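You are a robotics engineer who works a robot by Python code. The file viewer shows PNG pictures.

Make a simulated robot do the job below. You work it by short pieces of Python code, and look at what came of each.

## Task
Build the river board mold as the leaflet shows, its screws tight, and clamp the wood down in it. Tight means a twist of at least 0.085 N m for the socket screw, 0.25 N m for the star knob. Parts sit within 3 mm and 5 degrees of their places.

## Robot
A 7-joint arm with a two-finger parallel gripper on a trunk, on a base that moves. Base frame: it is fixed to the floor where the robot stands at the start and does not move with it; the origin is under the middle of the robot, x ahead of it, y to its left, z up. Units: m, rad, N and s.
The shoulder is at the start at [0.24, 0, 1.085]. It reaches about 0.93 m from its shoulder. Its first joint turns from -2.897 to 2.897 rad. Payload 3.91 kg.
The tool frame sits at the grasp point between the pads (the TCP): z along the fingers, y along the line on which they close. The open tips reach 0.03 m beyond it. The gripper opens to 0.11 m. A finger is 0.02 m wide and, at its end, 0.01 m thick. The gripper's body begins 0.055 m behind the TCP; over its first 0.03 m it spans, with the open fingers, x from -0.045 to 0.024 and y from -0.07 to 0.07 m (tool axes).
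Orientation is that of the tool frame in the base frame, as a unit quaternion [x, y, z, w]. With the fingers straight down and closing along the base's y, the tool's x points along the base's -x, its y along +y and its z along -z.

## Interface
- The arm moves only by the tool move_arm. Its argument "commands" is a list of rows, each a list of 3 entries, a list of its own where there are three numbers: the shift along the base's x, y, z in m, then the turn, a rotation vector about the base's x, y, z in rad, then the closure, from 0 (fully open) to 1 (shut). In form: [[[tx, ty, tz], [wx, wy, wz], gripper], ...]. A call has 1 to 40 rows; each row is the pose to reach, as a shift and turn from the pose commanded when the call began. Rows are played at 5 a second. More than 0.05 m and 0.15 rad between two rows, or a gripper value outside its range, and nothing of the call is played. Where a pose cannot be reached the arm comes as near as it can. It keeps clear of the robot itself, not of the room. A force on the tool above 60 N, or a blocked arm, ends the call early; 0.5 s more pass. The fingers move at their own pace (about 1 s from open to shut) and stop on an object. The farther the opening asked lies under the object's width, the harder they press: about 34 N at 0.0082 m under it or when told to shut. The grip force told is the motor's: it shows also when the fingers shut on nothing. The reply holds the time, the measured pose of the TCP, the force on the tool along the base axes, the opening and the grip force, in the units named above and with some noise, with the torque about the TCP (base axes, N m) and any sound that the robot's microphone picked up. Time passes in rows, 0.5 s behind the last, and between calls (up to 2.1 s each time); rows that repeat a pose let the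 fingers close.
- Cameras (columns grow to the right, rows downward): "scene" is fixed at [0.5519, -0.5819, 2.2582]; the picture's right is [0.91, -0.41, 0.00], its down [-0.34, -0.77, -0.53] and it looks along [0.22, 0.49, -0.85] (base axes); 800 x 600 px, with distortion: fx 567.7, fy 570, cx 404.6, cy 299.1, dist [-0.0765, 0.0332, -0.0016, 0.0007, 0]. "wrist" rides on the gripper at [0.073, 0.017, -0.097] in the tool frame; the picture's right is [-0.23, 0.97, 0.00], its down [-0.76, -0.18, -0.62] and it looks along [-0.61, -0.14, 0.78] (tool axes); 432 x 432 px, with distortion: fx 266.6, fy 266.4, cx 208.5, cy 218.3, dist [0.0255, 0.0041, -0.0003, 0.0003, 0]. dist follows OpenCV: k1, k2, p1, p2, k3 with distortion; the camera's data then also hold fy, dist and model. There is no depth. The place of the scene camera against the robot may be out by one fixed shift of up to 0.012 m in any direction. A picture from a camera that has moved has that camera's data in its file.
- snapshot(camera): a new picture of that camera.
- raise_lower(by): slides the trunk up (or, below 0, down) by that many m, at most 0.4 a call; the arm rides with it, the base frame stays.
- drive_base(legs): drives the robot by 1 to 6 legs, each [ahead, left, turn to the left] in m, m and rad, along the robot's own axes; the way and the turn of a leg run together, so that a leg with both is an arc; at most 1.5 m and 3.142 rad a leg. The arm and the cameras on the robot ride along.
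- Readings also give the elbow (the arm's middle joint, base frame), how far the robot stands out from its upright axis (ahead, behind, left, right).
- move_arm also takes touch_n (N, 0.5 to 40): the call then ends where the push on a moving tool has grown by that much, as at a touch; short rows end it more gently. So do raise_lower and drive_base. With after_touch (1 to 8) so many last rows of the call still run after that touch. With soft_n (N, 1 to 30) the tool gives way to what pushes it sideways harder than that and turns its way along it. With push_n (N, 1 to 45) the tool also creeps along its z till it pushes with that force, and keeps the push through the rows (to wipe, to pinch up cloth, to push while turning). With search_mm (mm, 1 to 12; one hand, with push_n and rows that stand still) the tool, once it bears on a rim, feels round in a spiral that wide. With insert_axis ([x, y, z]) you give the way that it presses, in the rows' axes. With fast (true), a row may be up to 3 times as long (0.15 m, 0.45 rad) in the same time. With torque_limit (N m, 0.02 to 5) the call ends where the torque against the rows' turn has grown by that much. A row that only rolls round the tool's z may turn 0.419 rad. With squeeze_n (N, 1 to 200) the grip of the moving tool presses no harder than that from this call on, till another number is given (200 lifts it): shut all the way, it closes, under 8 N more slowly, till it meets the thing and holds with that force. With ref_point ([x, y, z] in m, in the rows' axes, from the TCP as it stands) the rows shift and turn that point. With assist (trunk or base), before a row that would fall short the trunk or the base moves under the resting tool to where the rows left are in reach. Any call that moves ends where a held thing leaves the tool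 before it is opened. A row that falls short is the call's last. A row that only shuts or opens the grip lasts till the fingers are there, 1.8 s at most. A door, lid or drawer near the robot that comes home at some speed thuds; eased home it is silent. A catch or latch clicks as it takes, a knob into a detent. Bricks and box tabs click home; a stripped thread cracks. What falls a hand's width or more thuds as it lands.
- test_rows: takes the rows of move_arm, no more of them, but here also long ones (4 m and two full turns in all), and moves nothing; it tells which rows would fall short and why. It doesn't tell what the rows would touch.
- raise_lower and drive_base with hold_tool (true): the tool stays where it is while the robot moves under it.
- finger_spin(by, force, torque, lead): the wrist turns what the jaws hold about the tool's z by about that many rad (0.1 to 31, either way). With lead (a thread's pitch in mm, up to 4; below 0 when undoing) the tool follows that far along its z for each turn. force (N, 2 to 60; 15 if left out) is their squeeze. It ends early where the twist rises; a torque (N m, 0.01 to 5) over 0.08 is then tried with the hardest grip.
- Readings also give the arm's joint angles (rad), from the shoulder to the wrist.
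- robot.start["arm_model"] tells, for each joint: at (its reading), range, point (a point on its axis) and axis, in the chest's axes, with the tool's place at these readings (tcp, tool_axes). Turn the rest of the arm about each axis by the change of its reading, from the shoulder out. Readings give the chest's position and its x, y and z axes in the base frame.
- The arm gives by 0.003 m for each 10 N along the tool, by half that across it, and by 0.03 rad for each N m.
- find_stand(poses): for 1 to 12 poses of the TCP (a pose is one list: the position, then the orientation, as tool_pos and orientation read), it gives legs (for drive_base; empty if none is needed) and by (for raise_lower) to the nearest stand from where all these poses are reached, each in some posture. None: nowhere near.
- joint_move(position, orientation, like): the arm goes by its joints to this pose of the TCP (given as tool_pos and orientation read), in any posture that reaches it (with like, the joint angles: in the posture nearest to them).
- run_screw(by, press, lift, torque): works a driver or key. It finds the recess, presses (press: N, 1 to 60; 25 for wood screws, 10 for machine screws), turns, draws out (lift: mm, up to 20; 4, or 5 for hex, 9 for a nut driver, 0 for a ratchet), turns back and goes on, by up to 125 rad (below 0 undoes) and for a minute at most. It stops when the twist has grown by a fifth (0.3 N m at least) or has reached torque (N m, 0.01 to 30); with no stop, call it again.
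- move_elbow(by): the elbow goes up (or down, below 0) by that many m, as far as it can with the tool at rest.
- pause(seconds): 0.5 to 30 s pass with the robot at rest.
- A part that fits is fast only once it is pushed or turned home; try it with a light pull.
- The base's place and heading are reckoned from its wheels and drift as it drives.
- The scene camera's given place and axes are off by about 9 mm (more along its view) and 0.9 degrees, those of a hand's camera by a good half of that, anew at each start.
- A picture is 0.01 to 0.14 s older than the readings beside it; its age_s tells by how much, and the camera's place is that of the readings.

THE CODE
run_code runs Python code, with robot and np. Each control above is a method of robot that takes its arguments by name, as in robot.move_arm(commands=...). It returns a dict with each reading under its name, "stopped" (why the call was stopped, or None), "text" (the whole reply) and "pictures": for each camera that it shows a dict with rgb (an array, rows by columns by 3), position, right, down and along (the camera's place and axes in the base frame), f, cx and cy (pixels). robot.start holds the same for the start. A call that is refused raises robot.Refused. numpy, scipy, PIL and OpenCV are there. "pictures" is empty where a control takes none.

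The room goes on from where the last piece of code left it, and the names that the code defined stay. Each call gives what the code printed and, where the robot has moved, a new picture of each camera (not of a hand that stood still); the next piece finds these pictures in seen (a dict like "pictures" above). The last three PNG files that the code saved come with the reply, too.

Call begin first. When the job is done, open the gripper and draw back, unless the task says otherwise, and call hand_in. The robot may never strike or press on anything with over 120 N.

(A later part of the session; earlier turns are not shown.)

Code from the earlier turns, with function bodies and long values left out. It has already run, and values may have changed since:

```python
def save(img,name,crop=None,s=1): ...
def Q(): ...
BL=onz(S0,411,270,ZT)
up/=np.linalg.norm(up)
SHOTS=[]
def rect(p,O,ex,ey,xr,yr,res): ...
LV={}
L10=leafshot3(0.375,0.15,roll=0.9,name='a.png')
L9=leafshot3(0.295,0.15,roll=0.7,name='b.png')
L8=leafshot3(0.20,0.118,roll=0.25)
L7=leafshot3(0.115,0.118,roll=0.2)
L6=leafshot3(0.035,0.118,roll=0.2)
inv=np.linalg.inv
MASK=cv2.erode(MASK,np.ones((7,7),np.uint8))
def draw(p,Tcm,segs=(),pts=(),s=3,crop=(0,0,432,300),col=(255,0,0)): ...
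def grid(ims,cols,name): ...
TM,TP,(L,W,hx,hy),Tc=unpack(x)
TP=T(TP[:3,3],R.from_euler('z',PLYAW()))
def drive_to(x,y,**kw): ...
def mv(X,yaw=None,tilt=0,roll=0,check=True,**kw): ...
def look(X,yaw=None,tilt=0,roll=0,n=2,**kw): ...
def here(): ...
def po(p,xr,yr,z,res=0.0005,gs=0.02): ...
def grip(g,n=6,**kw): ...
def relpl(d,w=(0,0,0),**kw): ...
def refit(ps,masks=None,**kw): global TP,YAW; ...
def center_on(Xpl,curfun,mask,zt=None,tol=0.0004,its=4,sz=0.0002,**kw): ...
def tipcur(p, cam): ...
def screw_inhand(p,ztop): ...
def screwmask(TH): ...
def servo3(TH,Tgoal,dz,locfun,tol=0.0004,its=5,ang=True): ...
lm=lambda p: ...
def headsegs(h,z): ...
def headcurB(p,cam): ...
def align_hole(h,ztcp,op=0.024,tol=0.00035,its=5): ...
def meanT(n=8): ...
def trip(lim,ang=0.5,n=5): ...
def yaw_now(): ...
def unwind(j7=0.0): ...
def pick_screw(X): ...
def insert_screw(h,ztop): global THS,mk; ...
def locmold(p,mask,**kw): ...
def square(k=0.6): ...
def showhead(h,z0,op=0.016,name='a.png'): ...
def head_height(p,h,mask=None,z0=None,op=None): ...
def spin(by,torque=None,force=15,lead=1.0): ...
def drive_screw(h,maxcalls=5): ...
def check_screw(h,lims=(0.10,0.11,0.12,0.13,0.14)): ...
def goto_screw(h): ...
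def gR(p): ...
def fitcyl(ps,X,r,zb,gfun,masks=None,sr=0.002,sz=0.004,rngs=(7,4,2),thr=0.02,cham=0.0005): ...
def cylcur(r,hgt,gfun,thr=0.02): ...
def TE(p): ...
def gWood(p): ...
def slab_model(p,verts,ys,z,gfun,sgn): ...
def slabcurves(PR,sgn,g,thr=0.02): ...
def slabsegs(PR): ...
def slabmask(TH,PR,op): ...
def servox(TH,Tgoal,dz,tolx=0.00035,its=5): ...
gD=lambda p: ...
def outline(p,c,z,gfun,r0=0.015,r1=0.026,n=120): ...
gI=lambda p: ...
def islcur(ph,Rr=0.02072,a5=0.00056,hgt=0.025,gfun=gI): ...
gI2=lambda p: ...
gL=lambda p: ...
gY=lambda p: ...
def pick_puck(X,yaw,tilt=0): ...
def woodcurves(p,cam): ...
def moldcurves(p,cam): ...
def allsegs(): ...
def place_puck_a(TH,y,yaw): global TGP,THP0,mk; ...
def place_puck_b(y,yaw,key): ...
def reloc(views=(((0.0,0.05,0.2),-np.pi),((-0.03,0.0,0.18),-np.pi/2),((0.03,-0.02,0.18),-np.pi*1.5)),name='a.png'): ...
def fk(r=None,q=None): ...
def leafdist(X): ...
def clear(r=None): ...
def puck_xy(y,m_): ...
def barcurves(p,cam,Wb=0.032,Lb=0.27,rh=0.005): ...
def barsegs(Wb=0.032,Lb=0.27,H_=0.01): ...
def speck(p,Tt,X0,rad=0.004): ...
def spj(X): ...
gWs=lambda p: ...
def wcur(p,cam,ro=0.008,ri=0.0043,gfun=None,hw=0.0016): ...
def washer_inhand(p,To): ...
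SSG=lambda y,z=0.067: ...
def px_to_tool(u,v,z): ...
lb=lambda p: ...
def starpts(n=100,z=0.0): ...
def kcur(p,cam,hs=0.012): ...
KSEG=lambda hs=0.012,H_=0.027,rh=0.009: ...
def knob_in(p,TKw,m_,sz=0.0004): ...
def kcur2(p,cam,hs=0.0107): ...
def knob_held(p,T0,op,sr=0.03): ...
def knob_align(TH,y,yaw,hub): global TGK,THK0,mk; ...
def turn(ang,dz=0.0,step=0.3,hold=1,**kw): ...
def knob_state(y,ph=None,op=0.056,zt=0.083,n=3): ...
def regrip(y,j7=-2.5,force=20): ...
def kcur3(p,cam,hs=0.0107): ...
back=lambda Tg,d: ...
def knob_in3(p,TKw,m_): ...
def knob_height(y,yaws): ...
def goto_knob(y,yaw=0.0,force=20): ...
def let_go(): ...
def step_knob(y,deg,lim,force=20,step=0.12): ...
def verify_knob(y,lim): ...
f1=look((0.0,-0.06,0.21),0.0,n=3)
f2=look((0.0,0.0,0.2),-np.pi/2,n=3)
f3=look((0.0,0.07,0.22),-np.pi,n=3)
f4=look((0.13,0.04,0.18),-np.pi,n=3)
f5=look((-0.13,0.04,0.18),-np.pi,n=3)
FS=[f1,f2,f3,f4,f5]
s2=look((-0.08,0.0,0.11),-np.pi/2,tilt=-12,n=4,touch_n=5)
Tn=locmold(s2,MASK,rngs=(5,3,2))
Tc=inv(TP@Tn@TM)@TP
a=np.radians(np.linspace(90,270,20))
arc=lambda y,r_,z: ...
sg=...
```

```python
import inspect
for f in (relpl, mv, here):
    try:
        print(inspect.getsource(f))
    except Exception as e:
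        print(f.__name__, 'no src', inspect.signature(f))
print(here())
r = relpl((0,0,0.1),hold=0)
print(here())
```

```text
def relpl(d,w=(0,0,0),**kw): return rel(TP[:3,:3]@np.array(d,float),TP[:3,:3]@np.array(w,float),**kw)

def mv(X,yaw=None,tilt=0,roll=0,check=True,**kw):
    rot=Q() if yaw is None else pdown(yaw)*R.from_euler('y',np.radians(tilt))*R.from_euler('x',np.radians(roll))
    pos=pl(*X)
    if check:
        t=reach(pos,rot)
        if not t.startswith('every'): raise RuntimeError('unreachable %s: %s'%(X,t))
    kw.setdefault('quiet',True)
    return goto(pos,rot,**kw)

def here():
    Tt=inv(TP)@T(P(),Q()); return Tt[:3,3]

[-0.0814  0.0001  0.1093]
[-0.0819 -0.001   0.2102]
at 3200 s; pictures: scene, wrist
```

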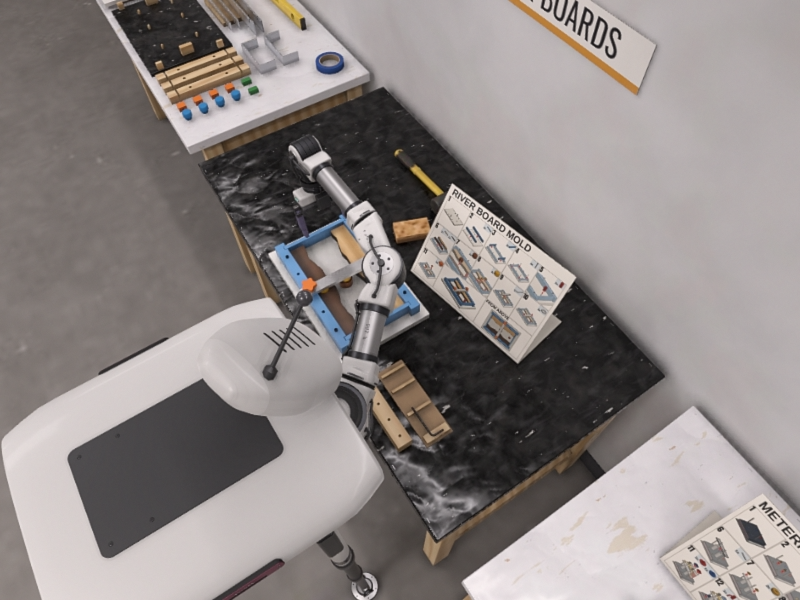

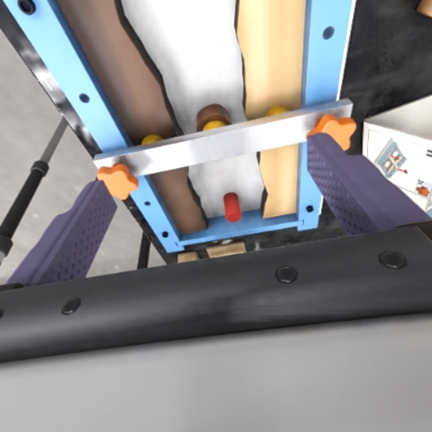

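```python
r = mv((0.2,-0.02,0.26),-np.pi/2)
print(here())
import os,glob
print(os.getcwd())
fs=sorted(glob.glob('*.png')+glob.glob('/tmp/*.png'),key=os.path.getmtime)
print(len(fs)); print(fs[:80])
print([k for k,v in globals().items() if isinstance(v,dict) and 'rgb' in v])
```

```text
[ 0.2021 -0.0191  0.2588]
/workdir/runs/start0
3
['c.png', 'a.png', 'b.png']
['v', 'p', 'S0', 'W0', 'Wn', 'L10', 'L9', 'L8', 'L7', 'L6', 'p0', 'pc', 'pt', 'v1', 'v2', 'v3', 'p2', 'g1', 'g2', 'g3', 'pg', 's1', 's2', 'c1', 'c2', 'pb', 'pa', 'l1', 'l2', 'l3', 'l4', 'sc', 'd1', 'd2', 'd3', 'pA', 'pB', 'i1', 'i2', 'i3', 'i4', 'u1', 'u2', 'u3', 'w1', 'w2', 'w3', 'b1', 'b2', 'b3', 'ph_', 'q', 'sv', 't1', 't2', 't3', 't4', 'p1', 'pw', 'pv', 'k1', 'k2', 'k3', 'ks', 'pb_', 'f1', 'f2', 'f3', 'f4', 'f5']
at 3203 s; pictures: scene, wrist
```

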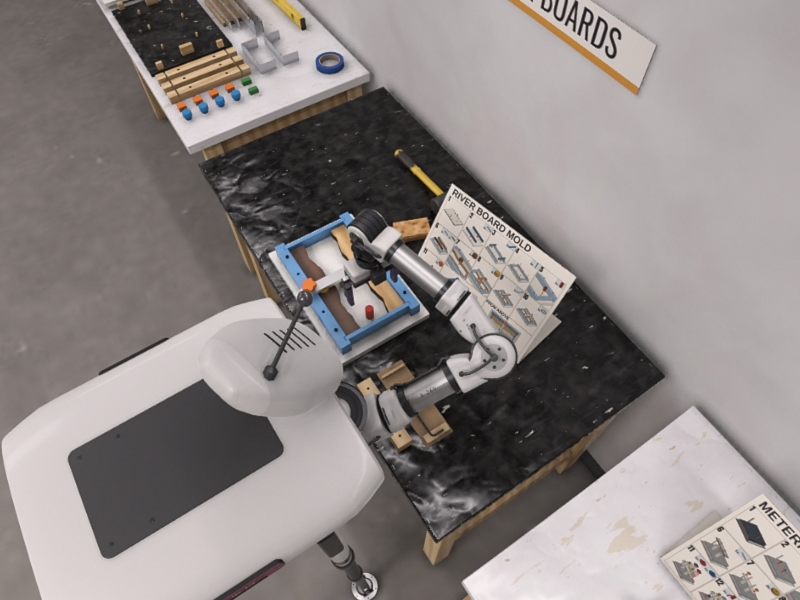

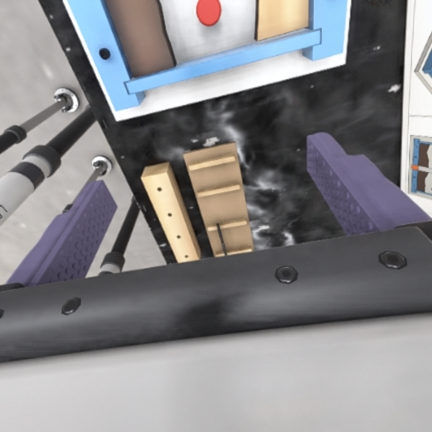

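```python
from PIL import Image
def sheet(ps,name,s=2):
    ims=[Image.fromarray(p['rgb']).resize((p['rgb'].shape[1]*s,p['rgb'].shape[0]*s),Image.LANCZOS) for p in ps]
    W=sum(i.width for i in ims);H=max(i.height for i in ims)
    o=Image.new('RGB',(W,H));x=0
    for i in ims:o.paste(i,(x,0));x+=i.width
    o.save(name)
sheet([L6,L7],'a.png');sheet([L8,L9],'b.png');sheet([L10,f1],'c.png')
```

```text
at 3203 s; pictures: a.png, b.png, c.png
```

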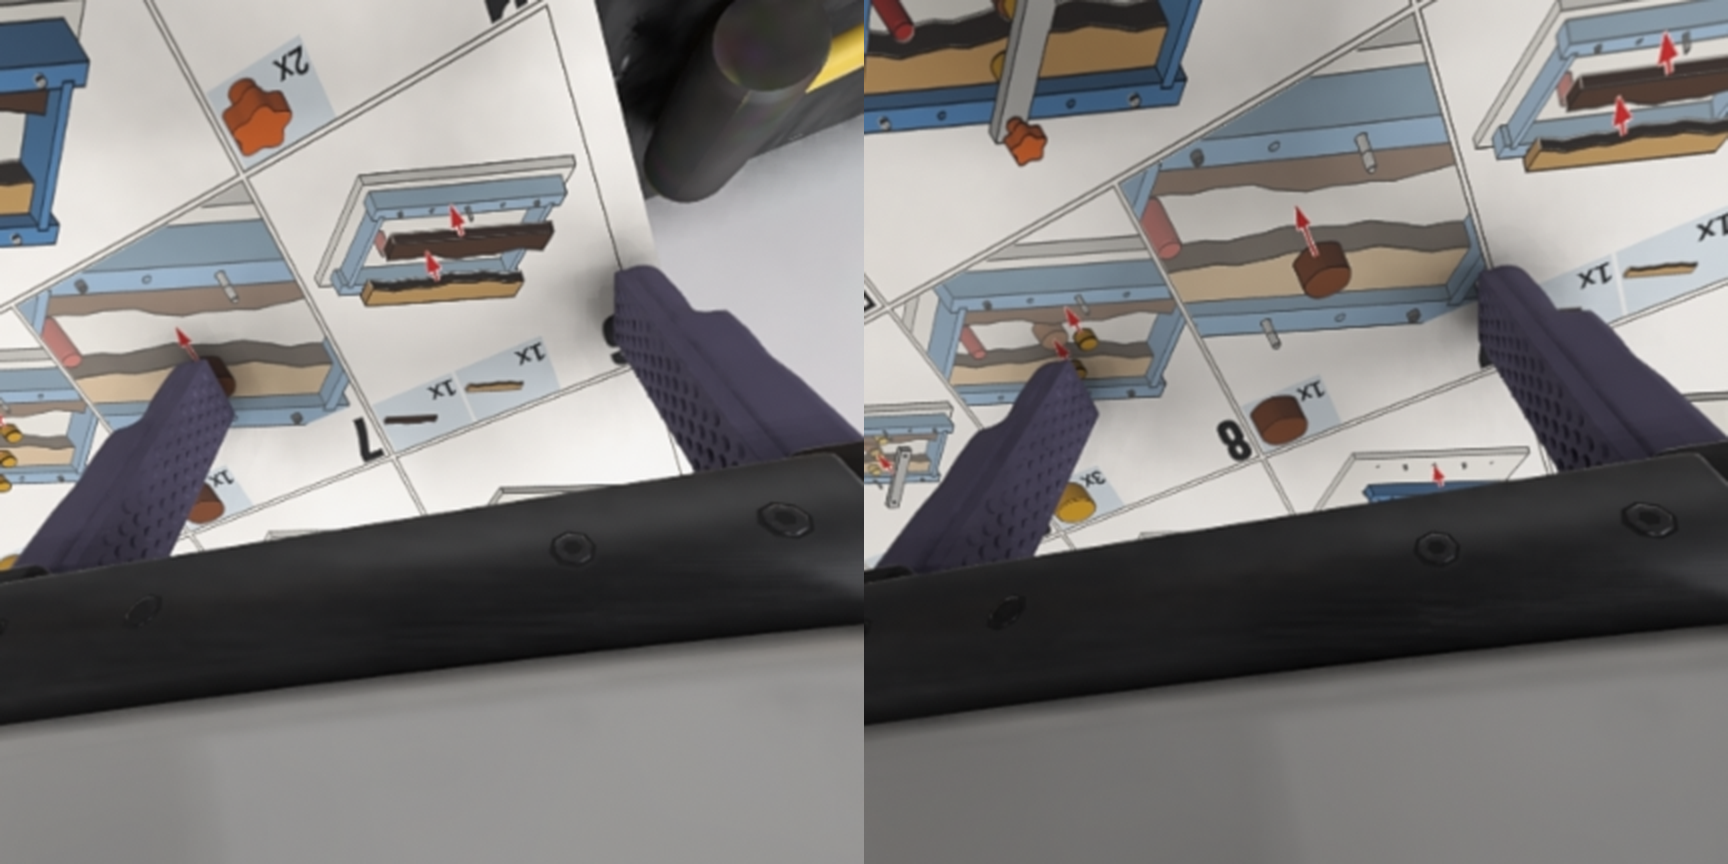

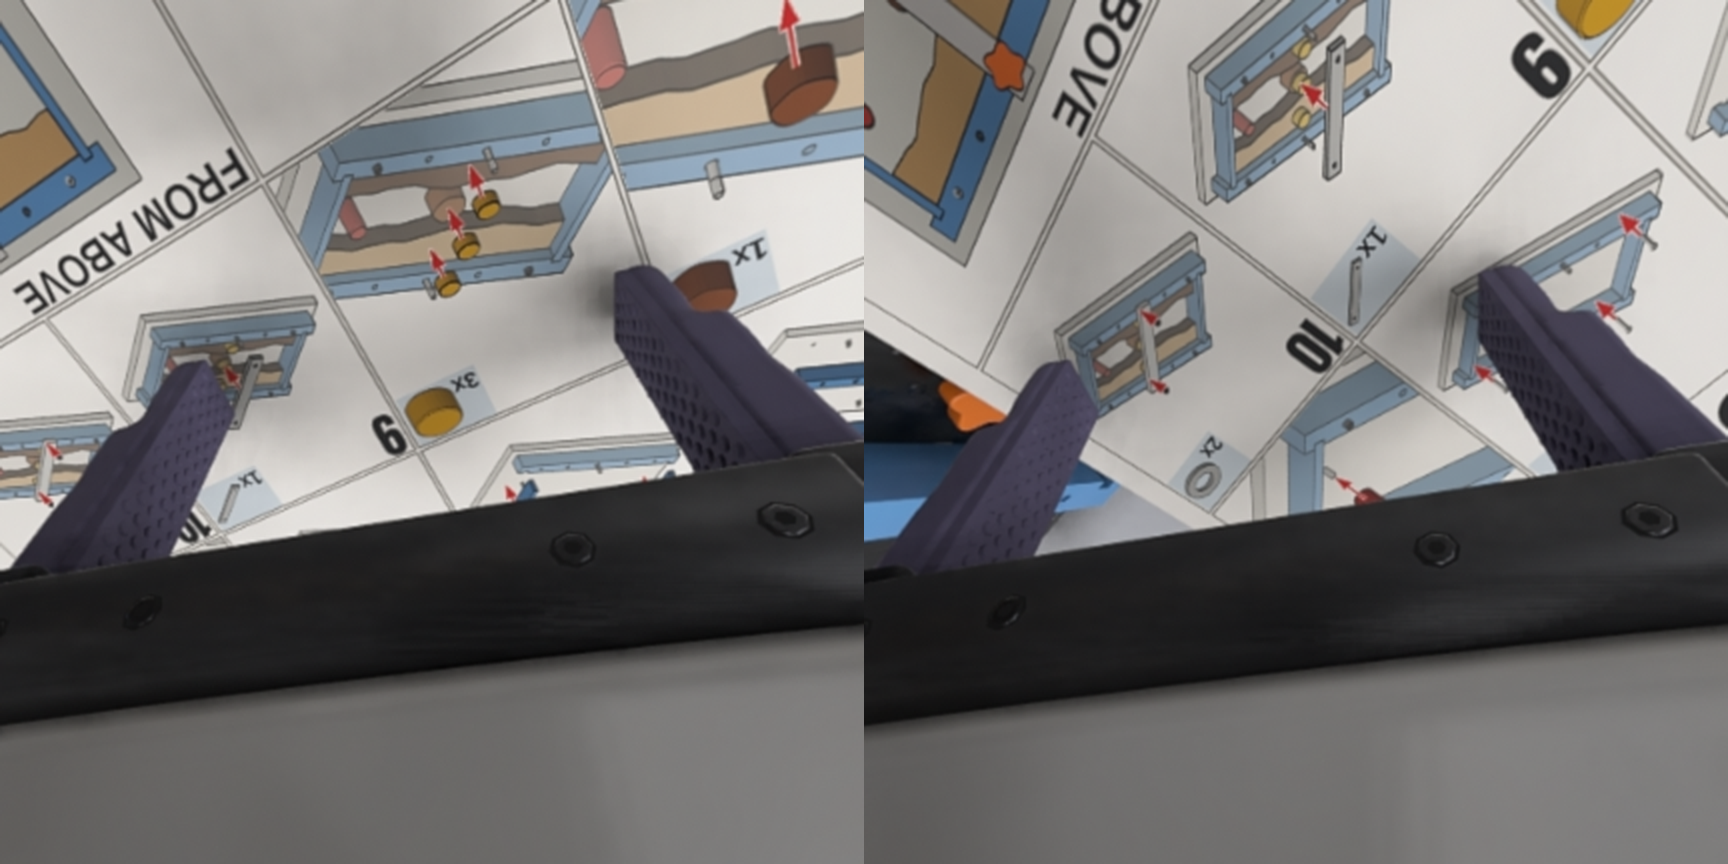

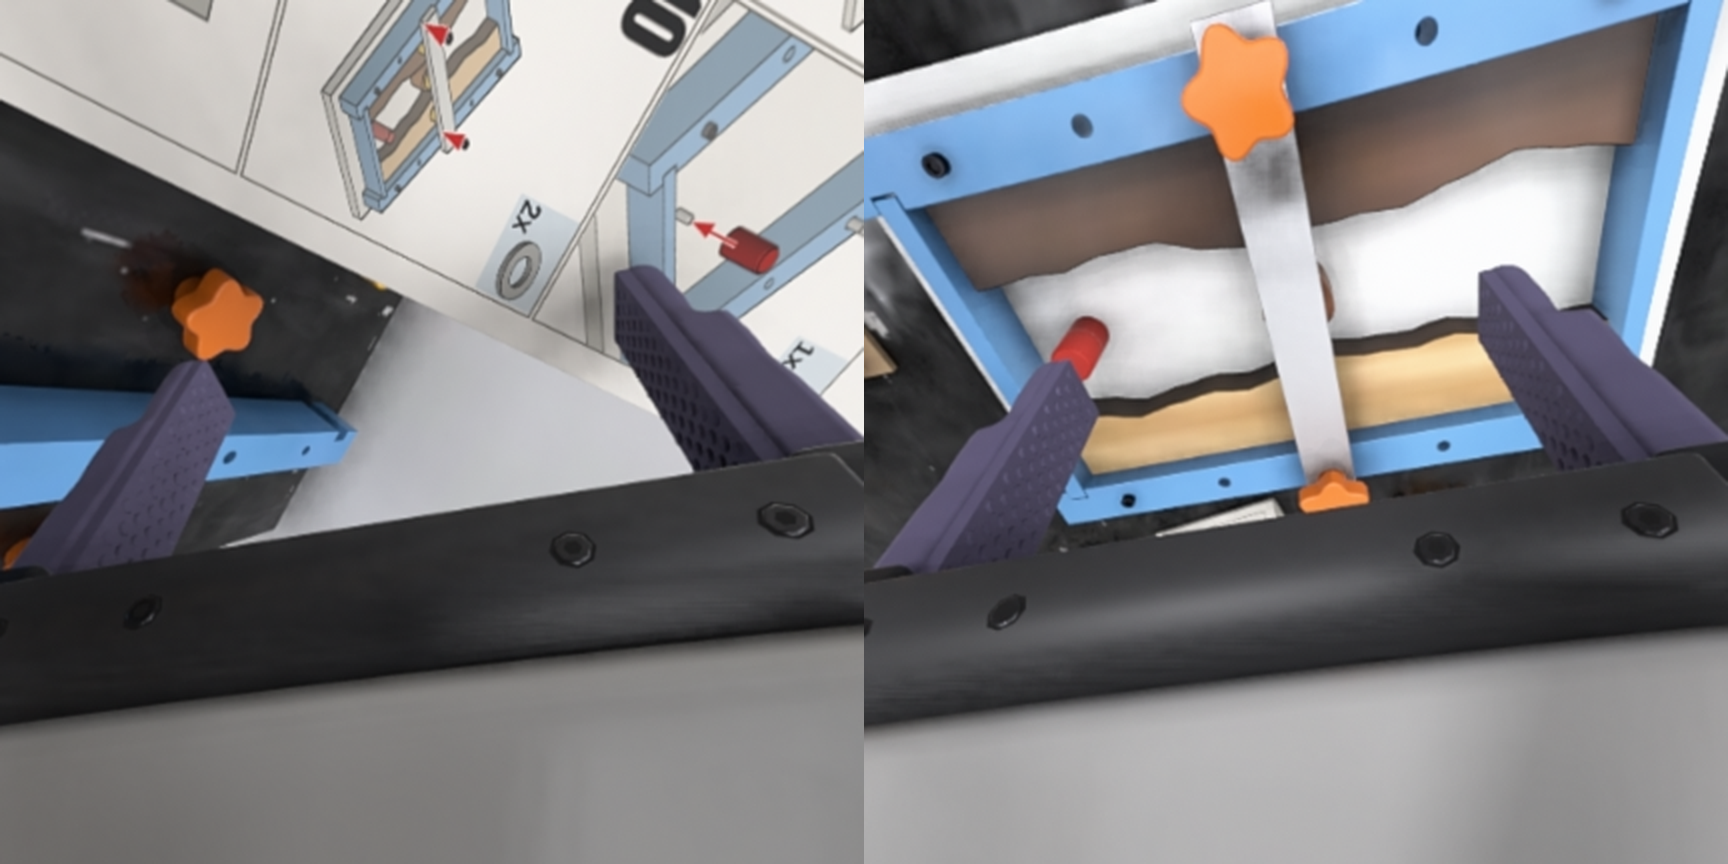

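```python
r=mv((0.26,-0.03,0.30),-np.pi/2)
r=drive_to(0.45,-0.70)
print(here())
rr=robot.pause(seconds=1.0)
print(rr['text'])
s=robot.snapshot(camera='scene')['pictures']['scene']
Image.fromarray(s['rgb'][170:470,230:560]).resize((1320,1200),Image.LANCZOS).save('a.png')
```

```text
 t 3205.9 pos [0.5853, 0.0246, 1.1806] q [0.667, 0.745, -0.001, -0.002] F [-0.2, 0.4, -0.4] T [0.01, -0.01, 0.0] open 0.11 gf 0.1 stopped None
    ['stops so far: 2, the hardest at 73 N']
legs [[-0.2005021575031057, 0.00865548895016477, 0.0]] dt 1.9 now (array([ 0.4533, -0.7   ]), np.float64(0.008005213396344912)) [0.612, 0.34, 0.34, 0.34]
[ 0.2556 -0.2286  0.3016]
time_s: 3206.9
tool_pos: [0.585, 0.0246, 1.1803]
orientation: [0.667, 0.745, -0.001, -0.002]
contact_force: [-0.8, 0.6, 0.5]
mean force: [0.09, 0.09, -0.03]
torque: [0.0, 0.0, 0.0]
opening: 0.11
gripper_force: 0.0
joint angles: [0.513, 1.941, -0.892, 2.11, -0.866, 1.887, 0.291]
elbow: [0.6887, -0.2929, 1.2487]
trunk travel left (down, up): [-0.613, 0.069]
robot x, y, heading: [0.1373, -0.2273, 0.119]
stands out: [0.613, 0.34, 0.34, 0.34]
chest position: [0.2777, -0.2078, 1.098]
chest axes: [[0.9928, 0.12, 0.0], [-0.12, 0.9928, 0.0], [0.0, 0.0, 1.0]]
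stops so far: 2, the hardest at 73 N
at 3207 s; pictures: scene, wrist, a.png
```

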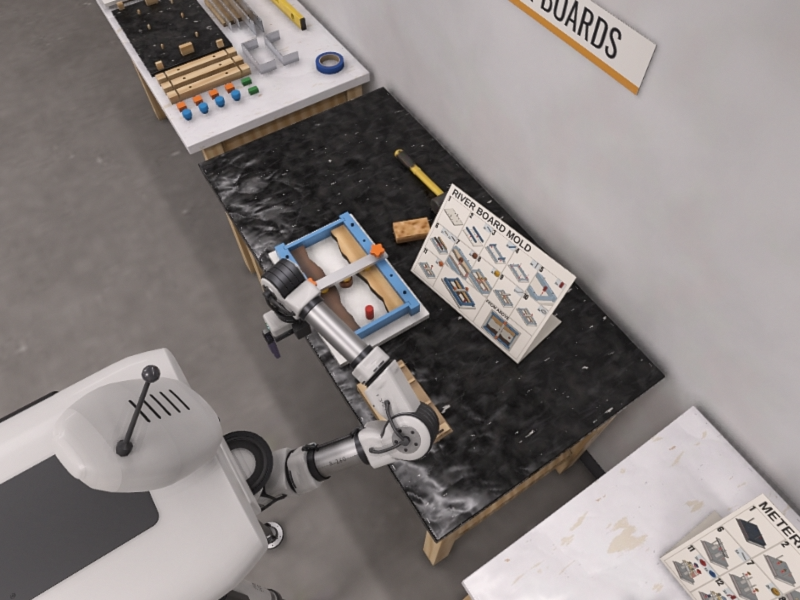

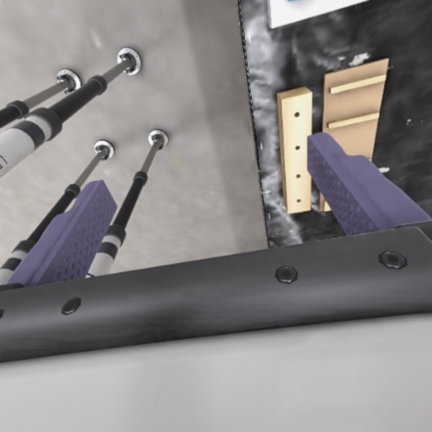

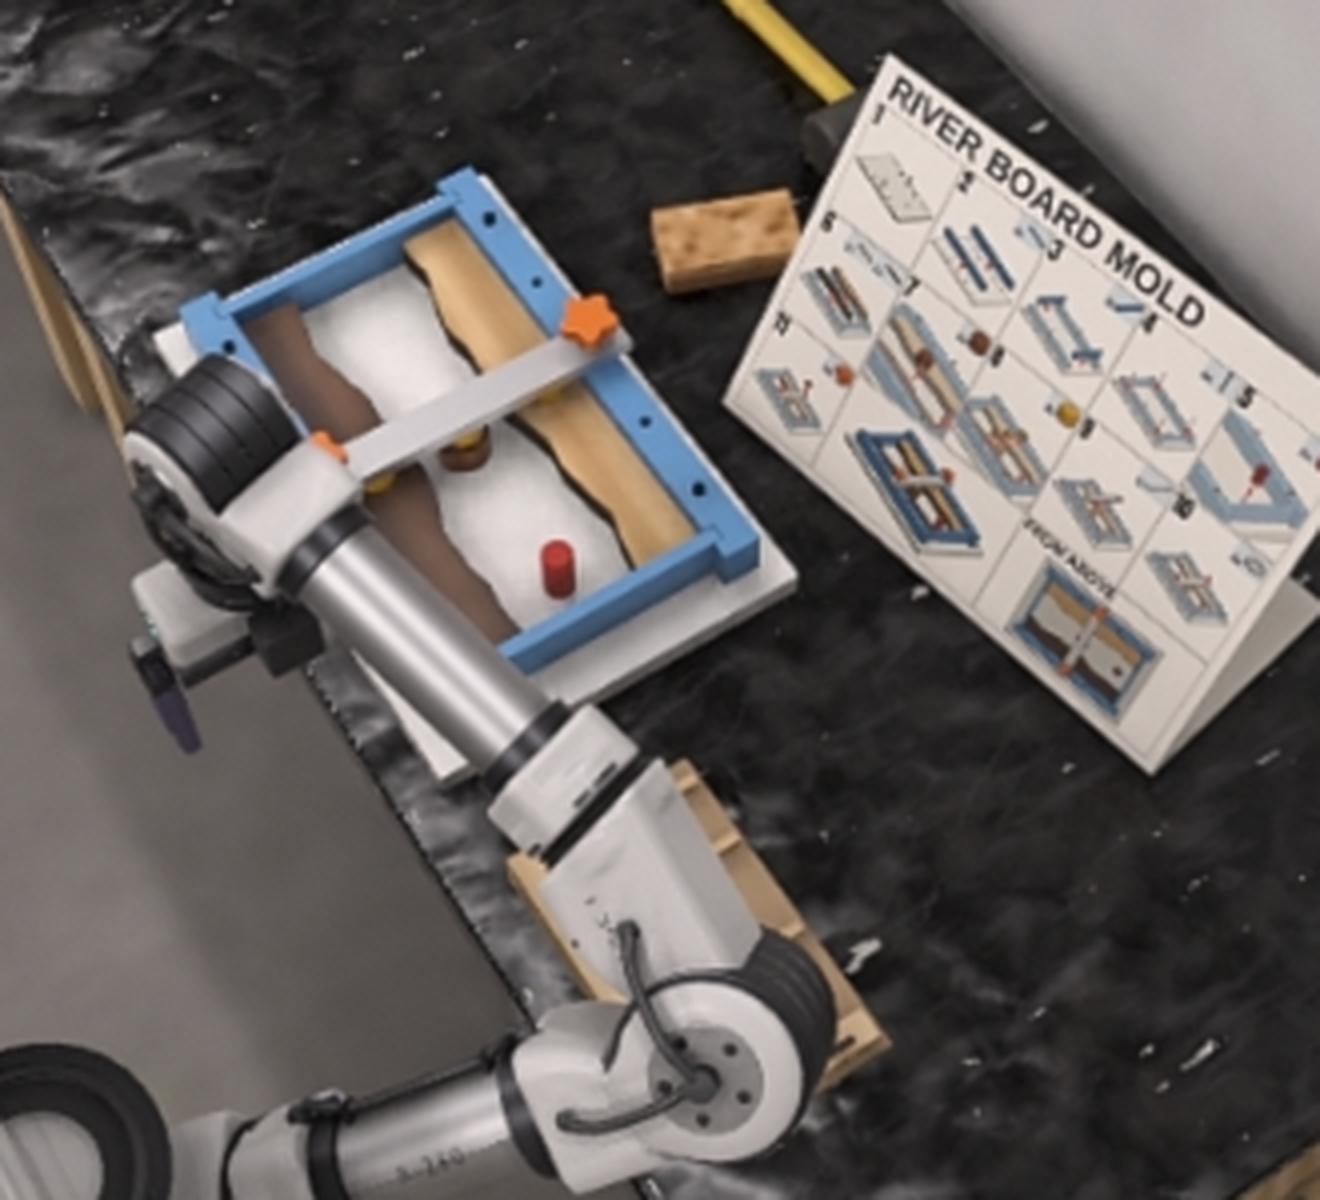

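```python
names=[k for k,v in globals().items() if isinstance(v,dict) and 'rgb' in v]
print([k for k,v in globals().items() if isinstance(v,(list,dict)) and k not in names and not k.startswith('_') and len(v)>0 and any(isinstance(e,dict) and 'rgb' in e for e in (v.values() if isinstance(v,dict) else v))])
from PIL import ImageDraw
ws=[k for k in names if globals()[k]['rgb'].shape[0]==432]
o=Image.new('RGB',(10*180,((len(ws)+9)//10)*180))
for i,k in enumerate(ws):
    im=Image.fromarray(globals()[k]['rgb']).resize((180,180)); ImageDraw.Draw(im).text((4,165),k,fill=(255,0,0))
    o.paste(im,((i%10)*180,(i//10)*180))
o.save('a.png')
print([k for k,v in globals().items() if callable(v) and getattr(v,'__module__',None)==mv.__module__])
```

```text
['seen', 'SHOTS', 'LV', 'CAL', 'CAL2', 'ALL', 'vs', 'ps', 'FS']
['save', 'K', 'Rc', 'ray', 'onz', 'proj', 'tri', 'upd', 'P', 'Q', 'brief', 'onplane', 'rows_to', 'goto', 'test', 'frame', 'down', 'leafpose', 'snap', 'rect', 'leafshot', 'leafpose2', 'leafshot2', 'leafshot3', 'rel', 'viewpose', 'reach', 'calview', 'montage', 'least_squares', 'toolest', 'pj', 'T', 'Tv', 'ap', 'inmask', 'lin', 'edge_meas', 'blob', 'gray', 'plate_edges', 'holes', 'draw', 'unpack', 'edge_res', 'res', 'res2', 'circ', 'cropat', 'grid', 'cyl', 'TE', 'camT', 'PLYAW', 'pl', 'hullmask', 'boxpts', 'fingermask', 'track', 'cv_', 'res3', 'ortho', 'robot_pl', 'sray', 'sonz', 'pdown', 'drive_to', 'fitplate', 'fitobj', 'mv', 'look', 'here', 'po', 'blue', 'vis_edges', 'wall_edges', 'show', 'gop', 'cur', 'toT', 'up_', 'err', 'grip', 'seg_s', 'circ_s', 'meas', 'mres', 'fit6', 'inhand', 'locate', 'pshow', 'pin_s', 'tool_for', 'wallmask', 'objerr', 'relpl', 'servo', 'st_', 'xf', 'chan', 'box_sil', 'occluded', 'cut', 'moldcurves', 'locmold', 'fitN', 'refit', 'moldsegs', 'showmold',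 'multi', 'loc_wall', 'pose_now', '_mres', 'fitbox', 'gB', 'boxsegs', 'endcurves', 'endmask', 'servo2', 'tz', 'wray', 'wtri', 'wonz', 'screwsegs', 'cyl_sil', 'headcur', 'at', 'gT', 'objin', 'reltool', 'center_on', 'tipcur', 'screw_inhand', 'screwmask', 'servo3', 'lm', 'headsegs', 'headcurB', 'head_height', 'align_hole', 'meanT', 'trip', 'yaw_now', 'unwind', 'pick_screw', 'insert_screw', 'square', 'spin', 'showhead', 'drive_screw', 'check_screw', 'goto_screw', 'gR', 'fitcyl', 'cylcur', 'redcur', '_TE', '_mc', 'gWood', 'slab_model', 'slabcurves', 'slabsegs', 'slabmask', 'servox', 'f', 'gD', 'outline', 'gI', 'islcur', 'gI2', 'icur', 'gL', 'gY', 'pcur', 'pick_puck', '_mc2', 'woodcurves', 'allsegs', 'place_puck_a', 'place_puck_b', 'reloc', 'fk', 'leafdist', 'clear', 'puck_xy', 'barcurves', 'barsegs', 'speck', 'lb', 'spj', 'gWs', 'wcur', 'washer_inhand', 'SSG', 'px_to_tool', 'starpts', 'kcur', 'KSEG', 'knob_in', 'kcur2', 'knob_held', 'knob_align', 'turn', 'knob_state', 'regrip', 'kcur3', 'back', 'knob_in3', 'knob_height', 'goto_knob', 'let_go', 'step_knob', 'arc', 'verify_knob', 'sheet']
at 3207 s; pictures: a.png
```

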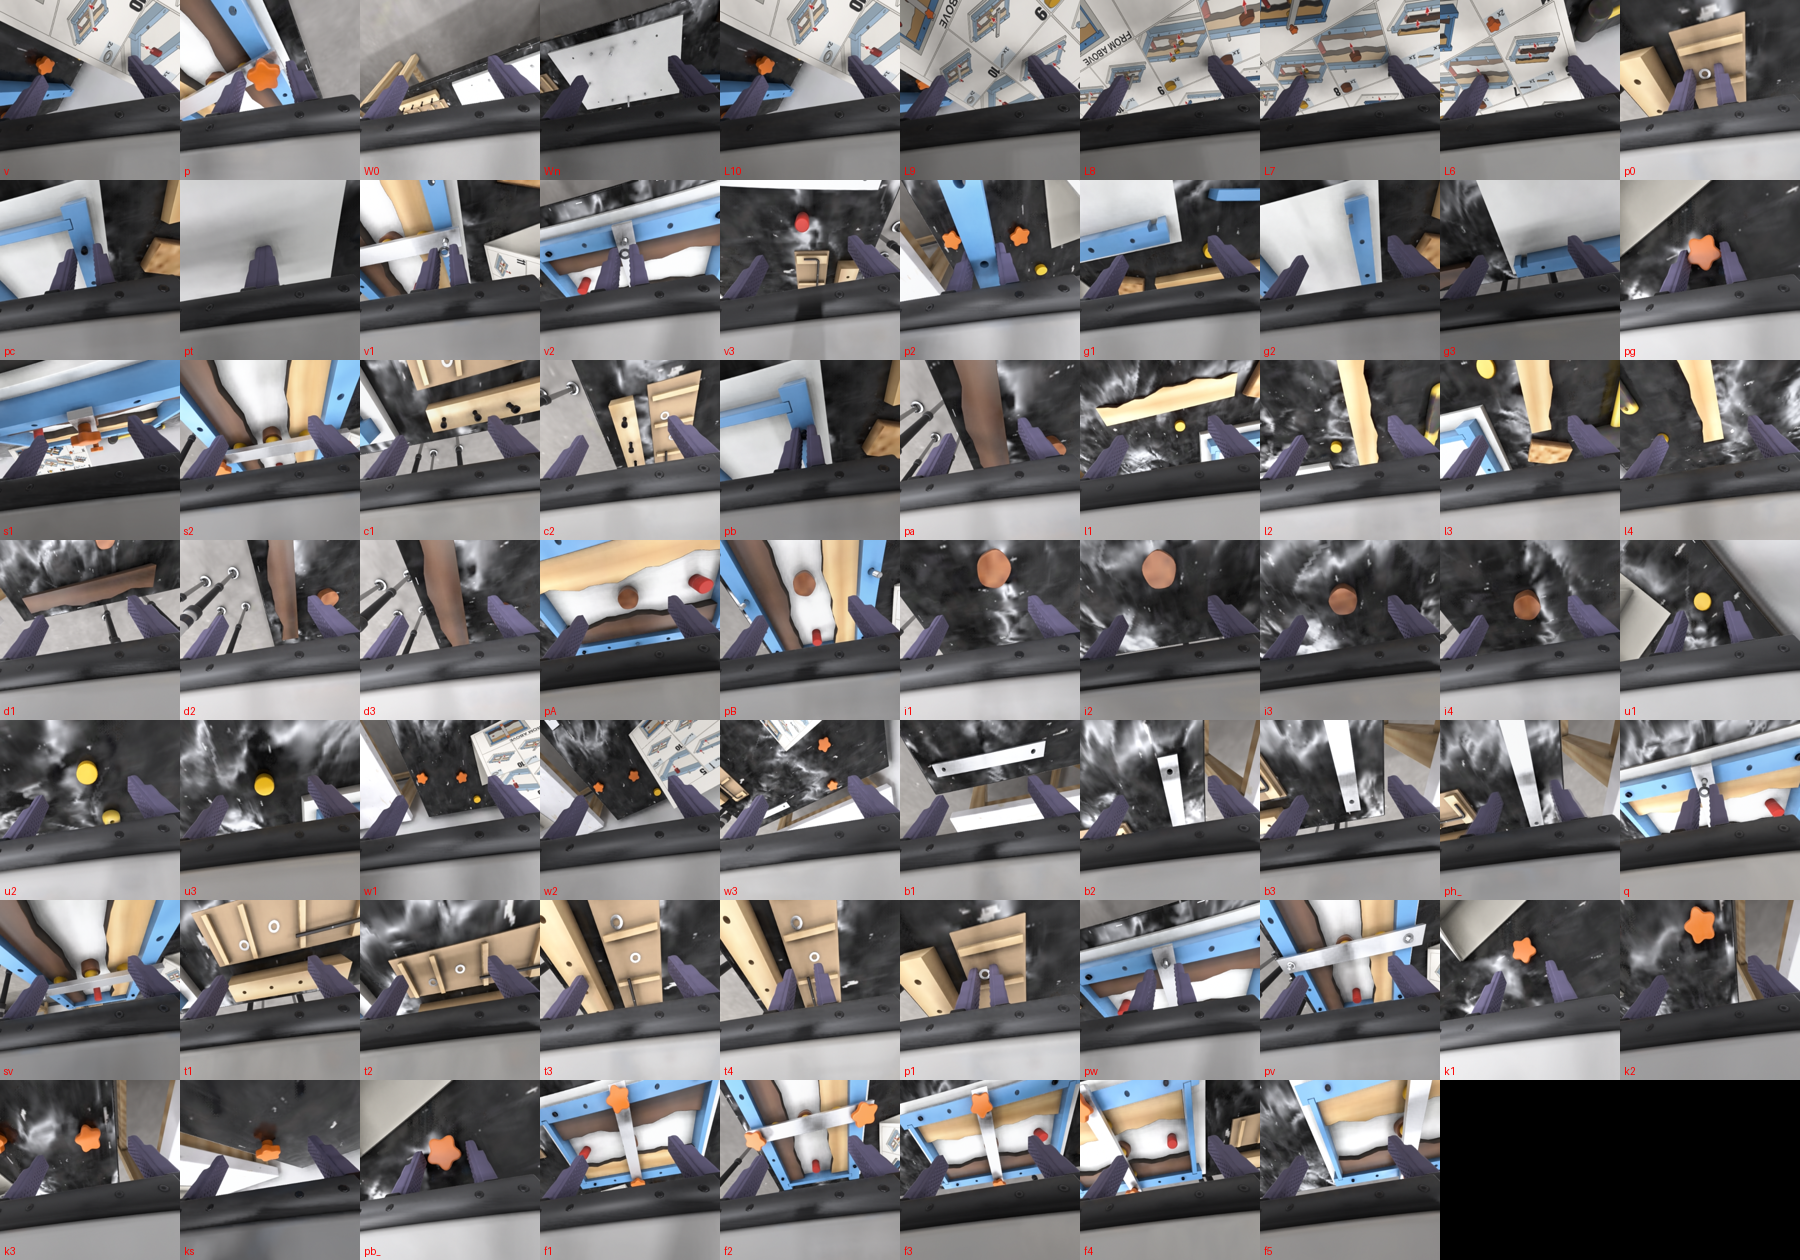

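```python
def items(c): return list(c.items()) if isinstance(c,dict) else list(enumerate(c))
print([k for k,_ in items(LV)], len(SHOTS), [k for k,_ in items(SHOTS)][:40])
its=[(k,v) for k,v in items(LV) if isinstance(v,dict) and 'rgb' in v]+[(k,v) for k,v in items(SHOTS) if isinstance(v,dict) and 'rgb' in v][:20]
o=Image.new('RGB',(5*360,((len(its)+4)//5)*300))
for i,(k,v) in enumerate(its):
    im=Image.fromarray(v['rgb']).resize((360,360)).crop((0,0,360,300)); ImageDraw.Draw(im).text((4,280),str(k),fill=(255,0,0))
    o.paste(im,((i%5)*360,(i//5)*300))
o.save('a.png')
```

```text
[(0.345, 0.235), (0.215, 0.235), (0.085, 0.235), (0.085, 0.145), (0.085, 0.06), (0.16, 0.06), (0.26, 0.15), (0.37, 0.24), (0.335, 0.065), (0.375, 0.15), (0.295, 0.15), (0.21, 0.15), (0.2, 0.118), (0.115, 0.118), (0.035, 0.118)] 716 [0, 1, 2, 3, 4, 5, 6, 7, 8, 9, 10, 11, 12, 13, 14, 15, 16, 17, 18, 19, 20, 21, 22, 23, 24, 25, 26, 27, 28, 29, 30, 31, 32, 33, 34, 35, 36, 37, 38, 39]
at 3207 s; pictures: none, as the robot has not moved
```

```python
def pic(v): return v if isinstance(v,dict) else v[0]
ims=[]
for k in [(0.345,0.235),(0.37,0.24),(0.215,0.235)]:
    p_=pic(LV[k]); ims.append(Image.fromarray(p_['rgb']).rotate(180).resize((648,648),Image.LANCZOS))
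o=Image.new('RGB',(648*3,648))
for i,im in enumerate(ims): o.paste(im,(648*i,0))
o.save('a.png')
try:
    Image.fromarray(rect(pic(LV[(0.345,0.235)]),BL,e,up,(0.22,0.42),(0.17,0.30),0.00015)).save('b.png')
except Exception as ex: print(ex)
```

```text
at 3207 s; pictures: a.png, b.png
```

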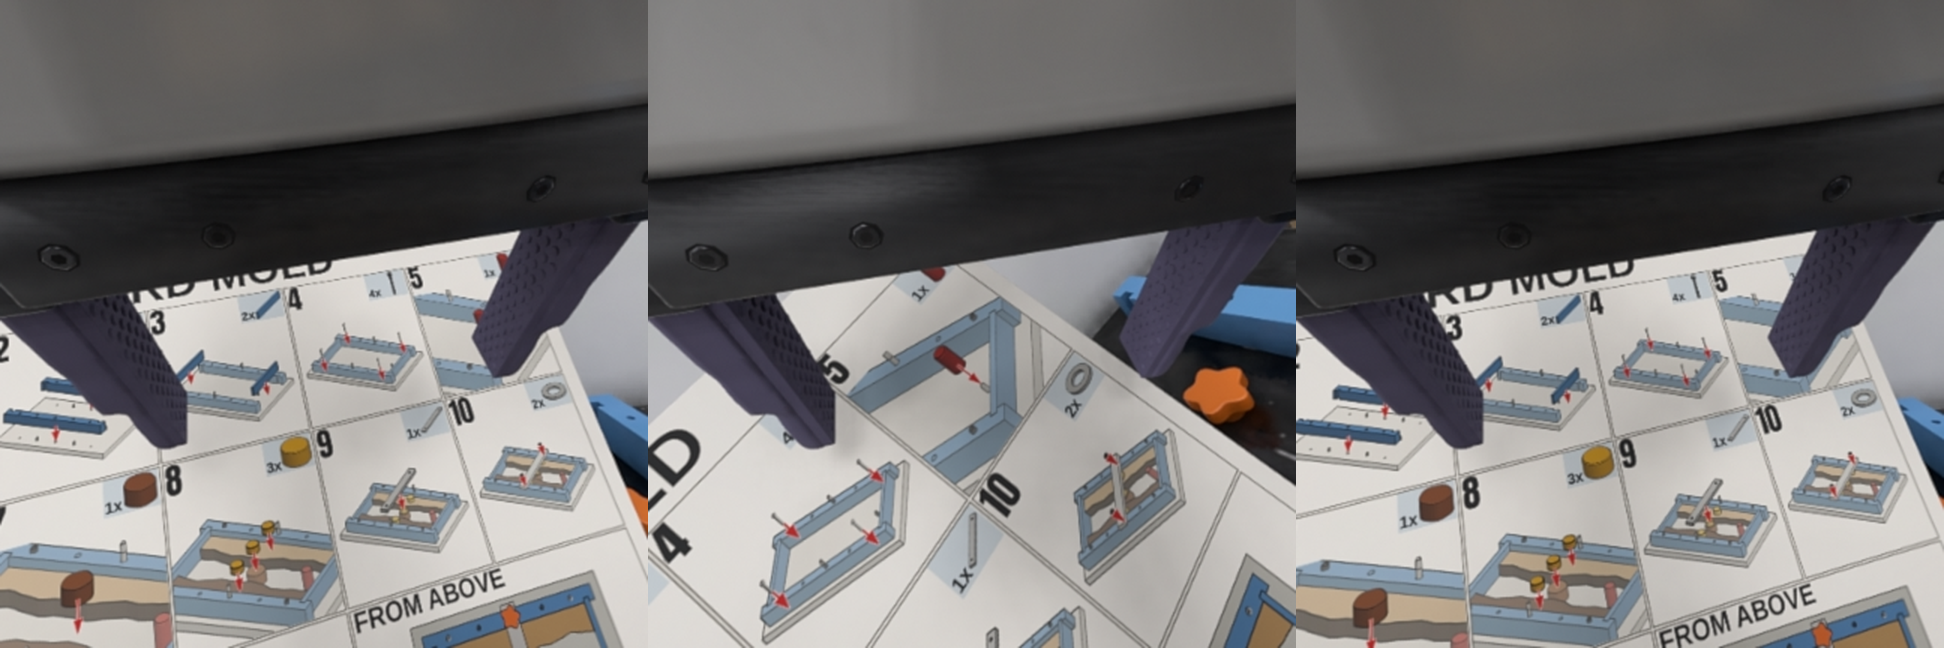

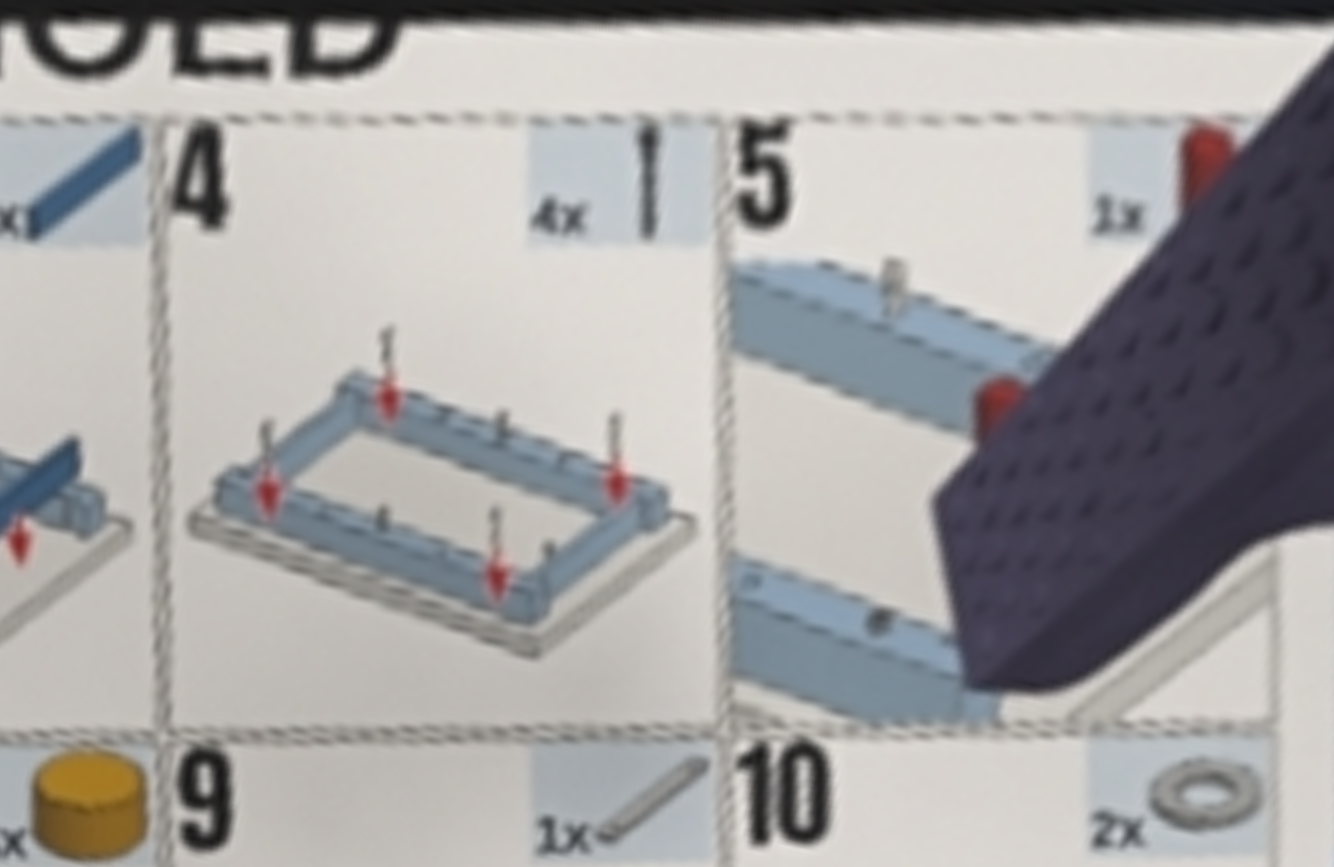

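Request:
hand_in()

```text
Handed in.
```

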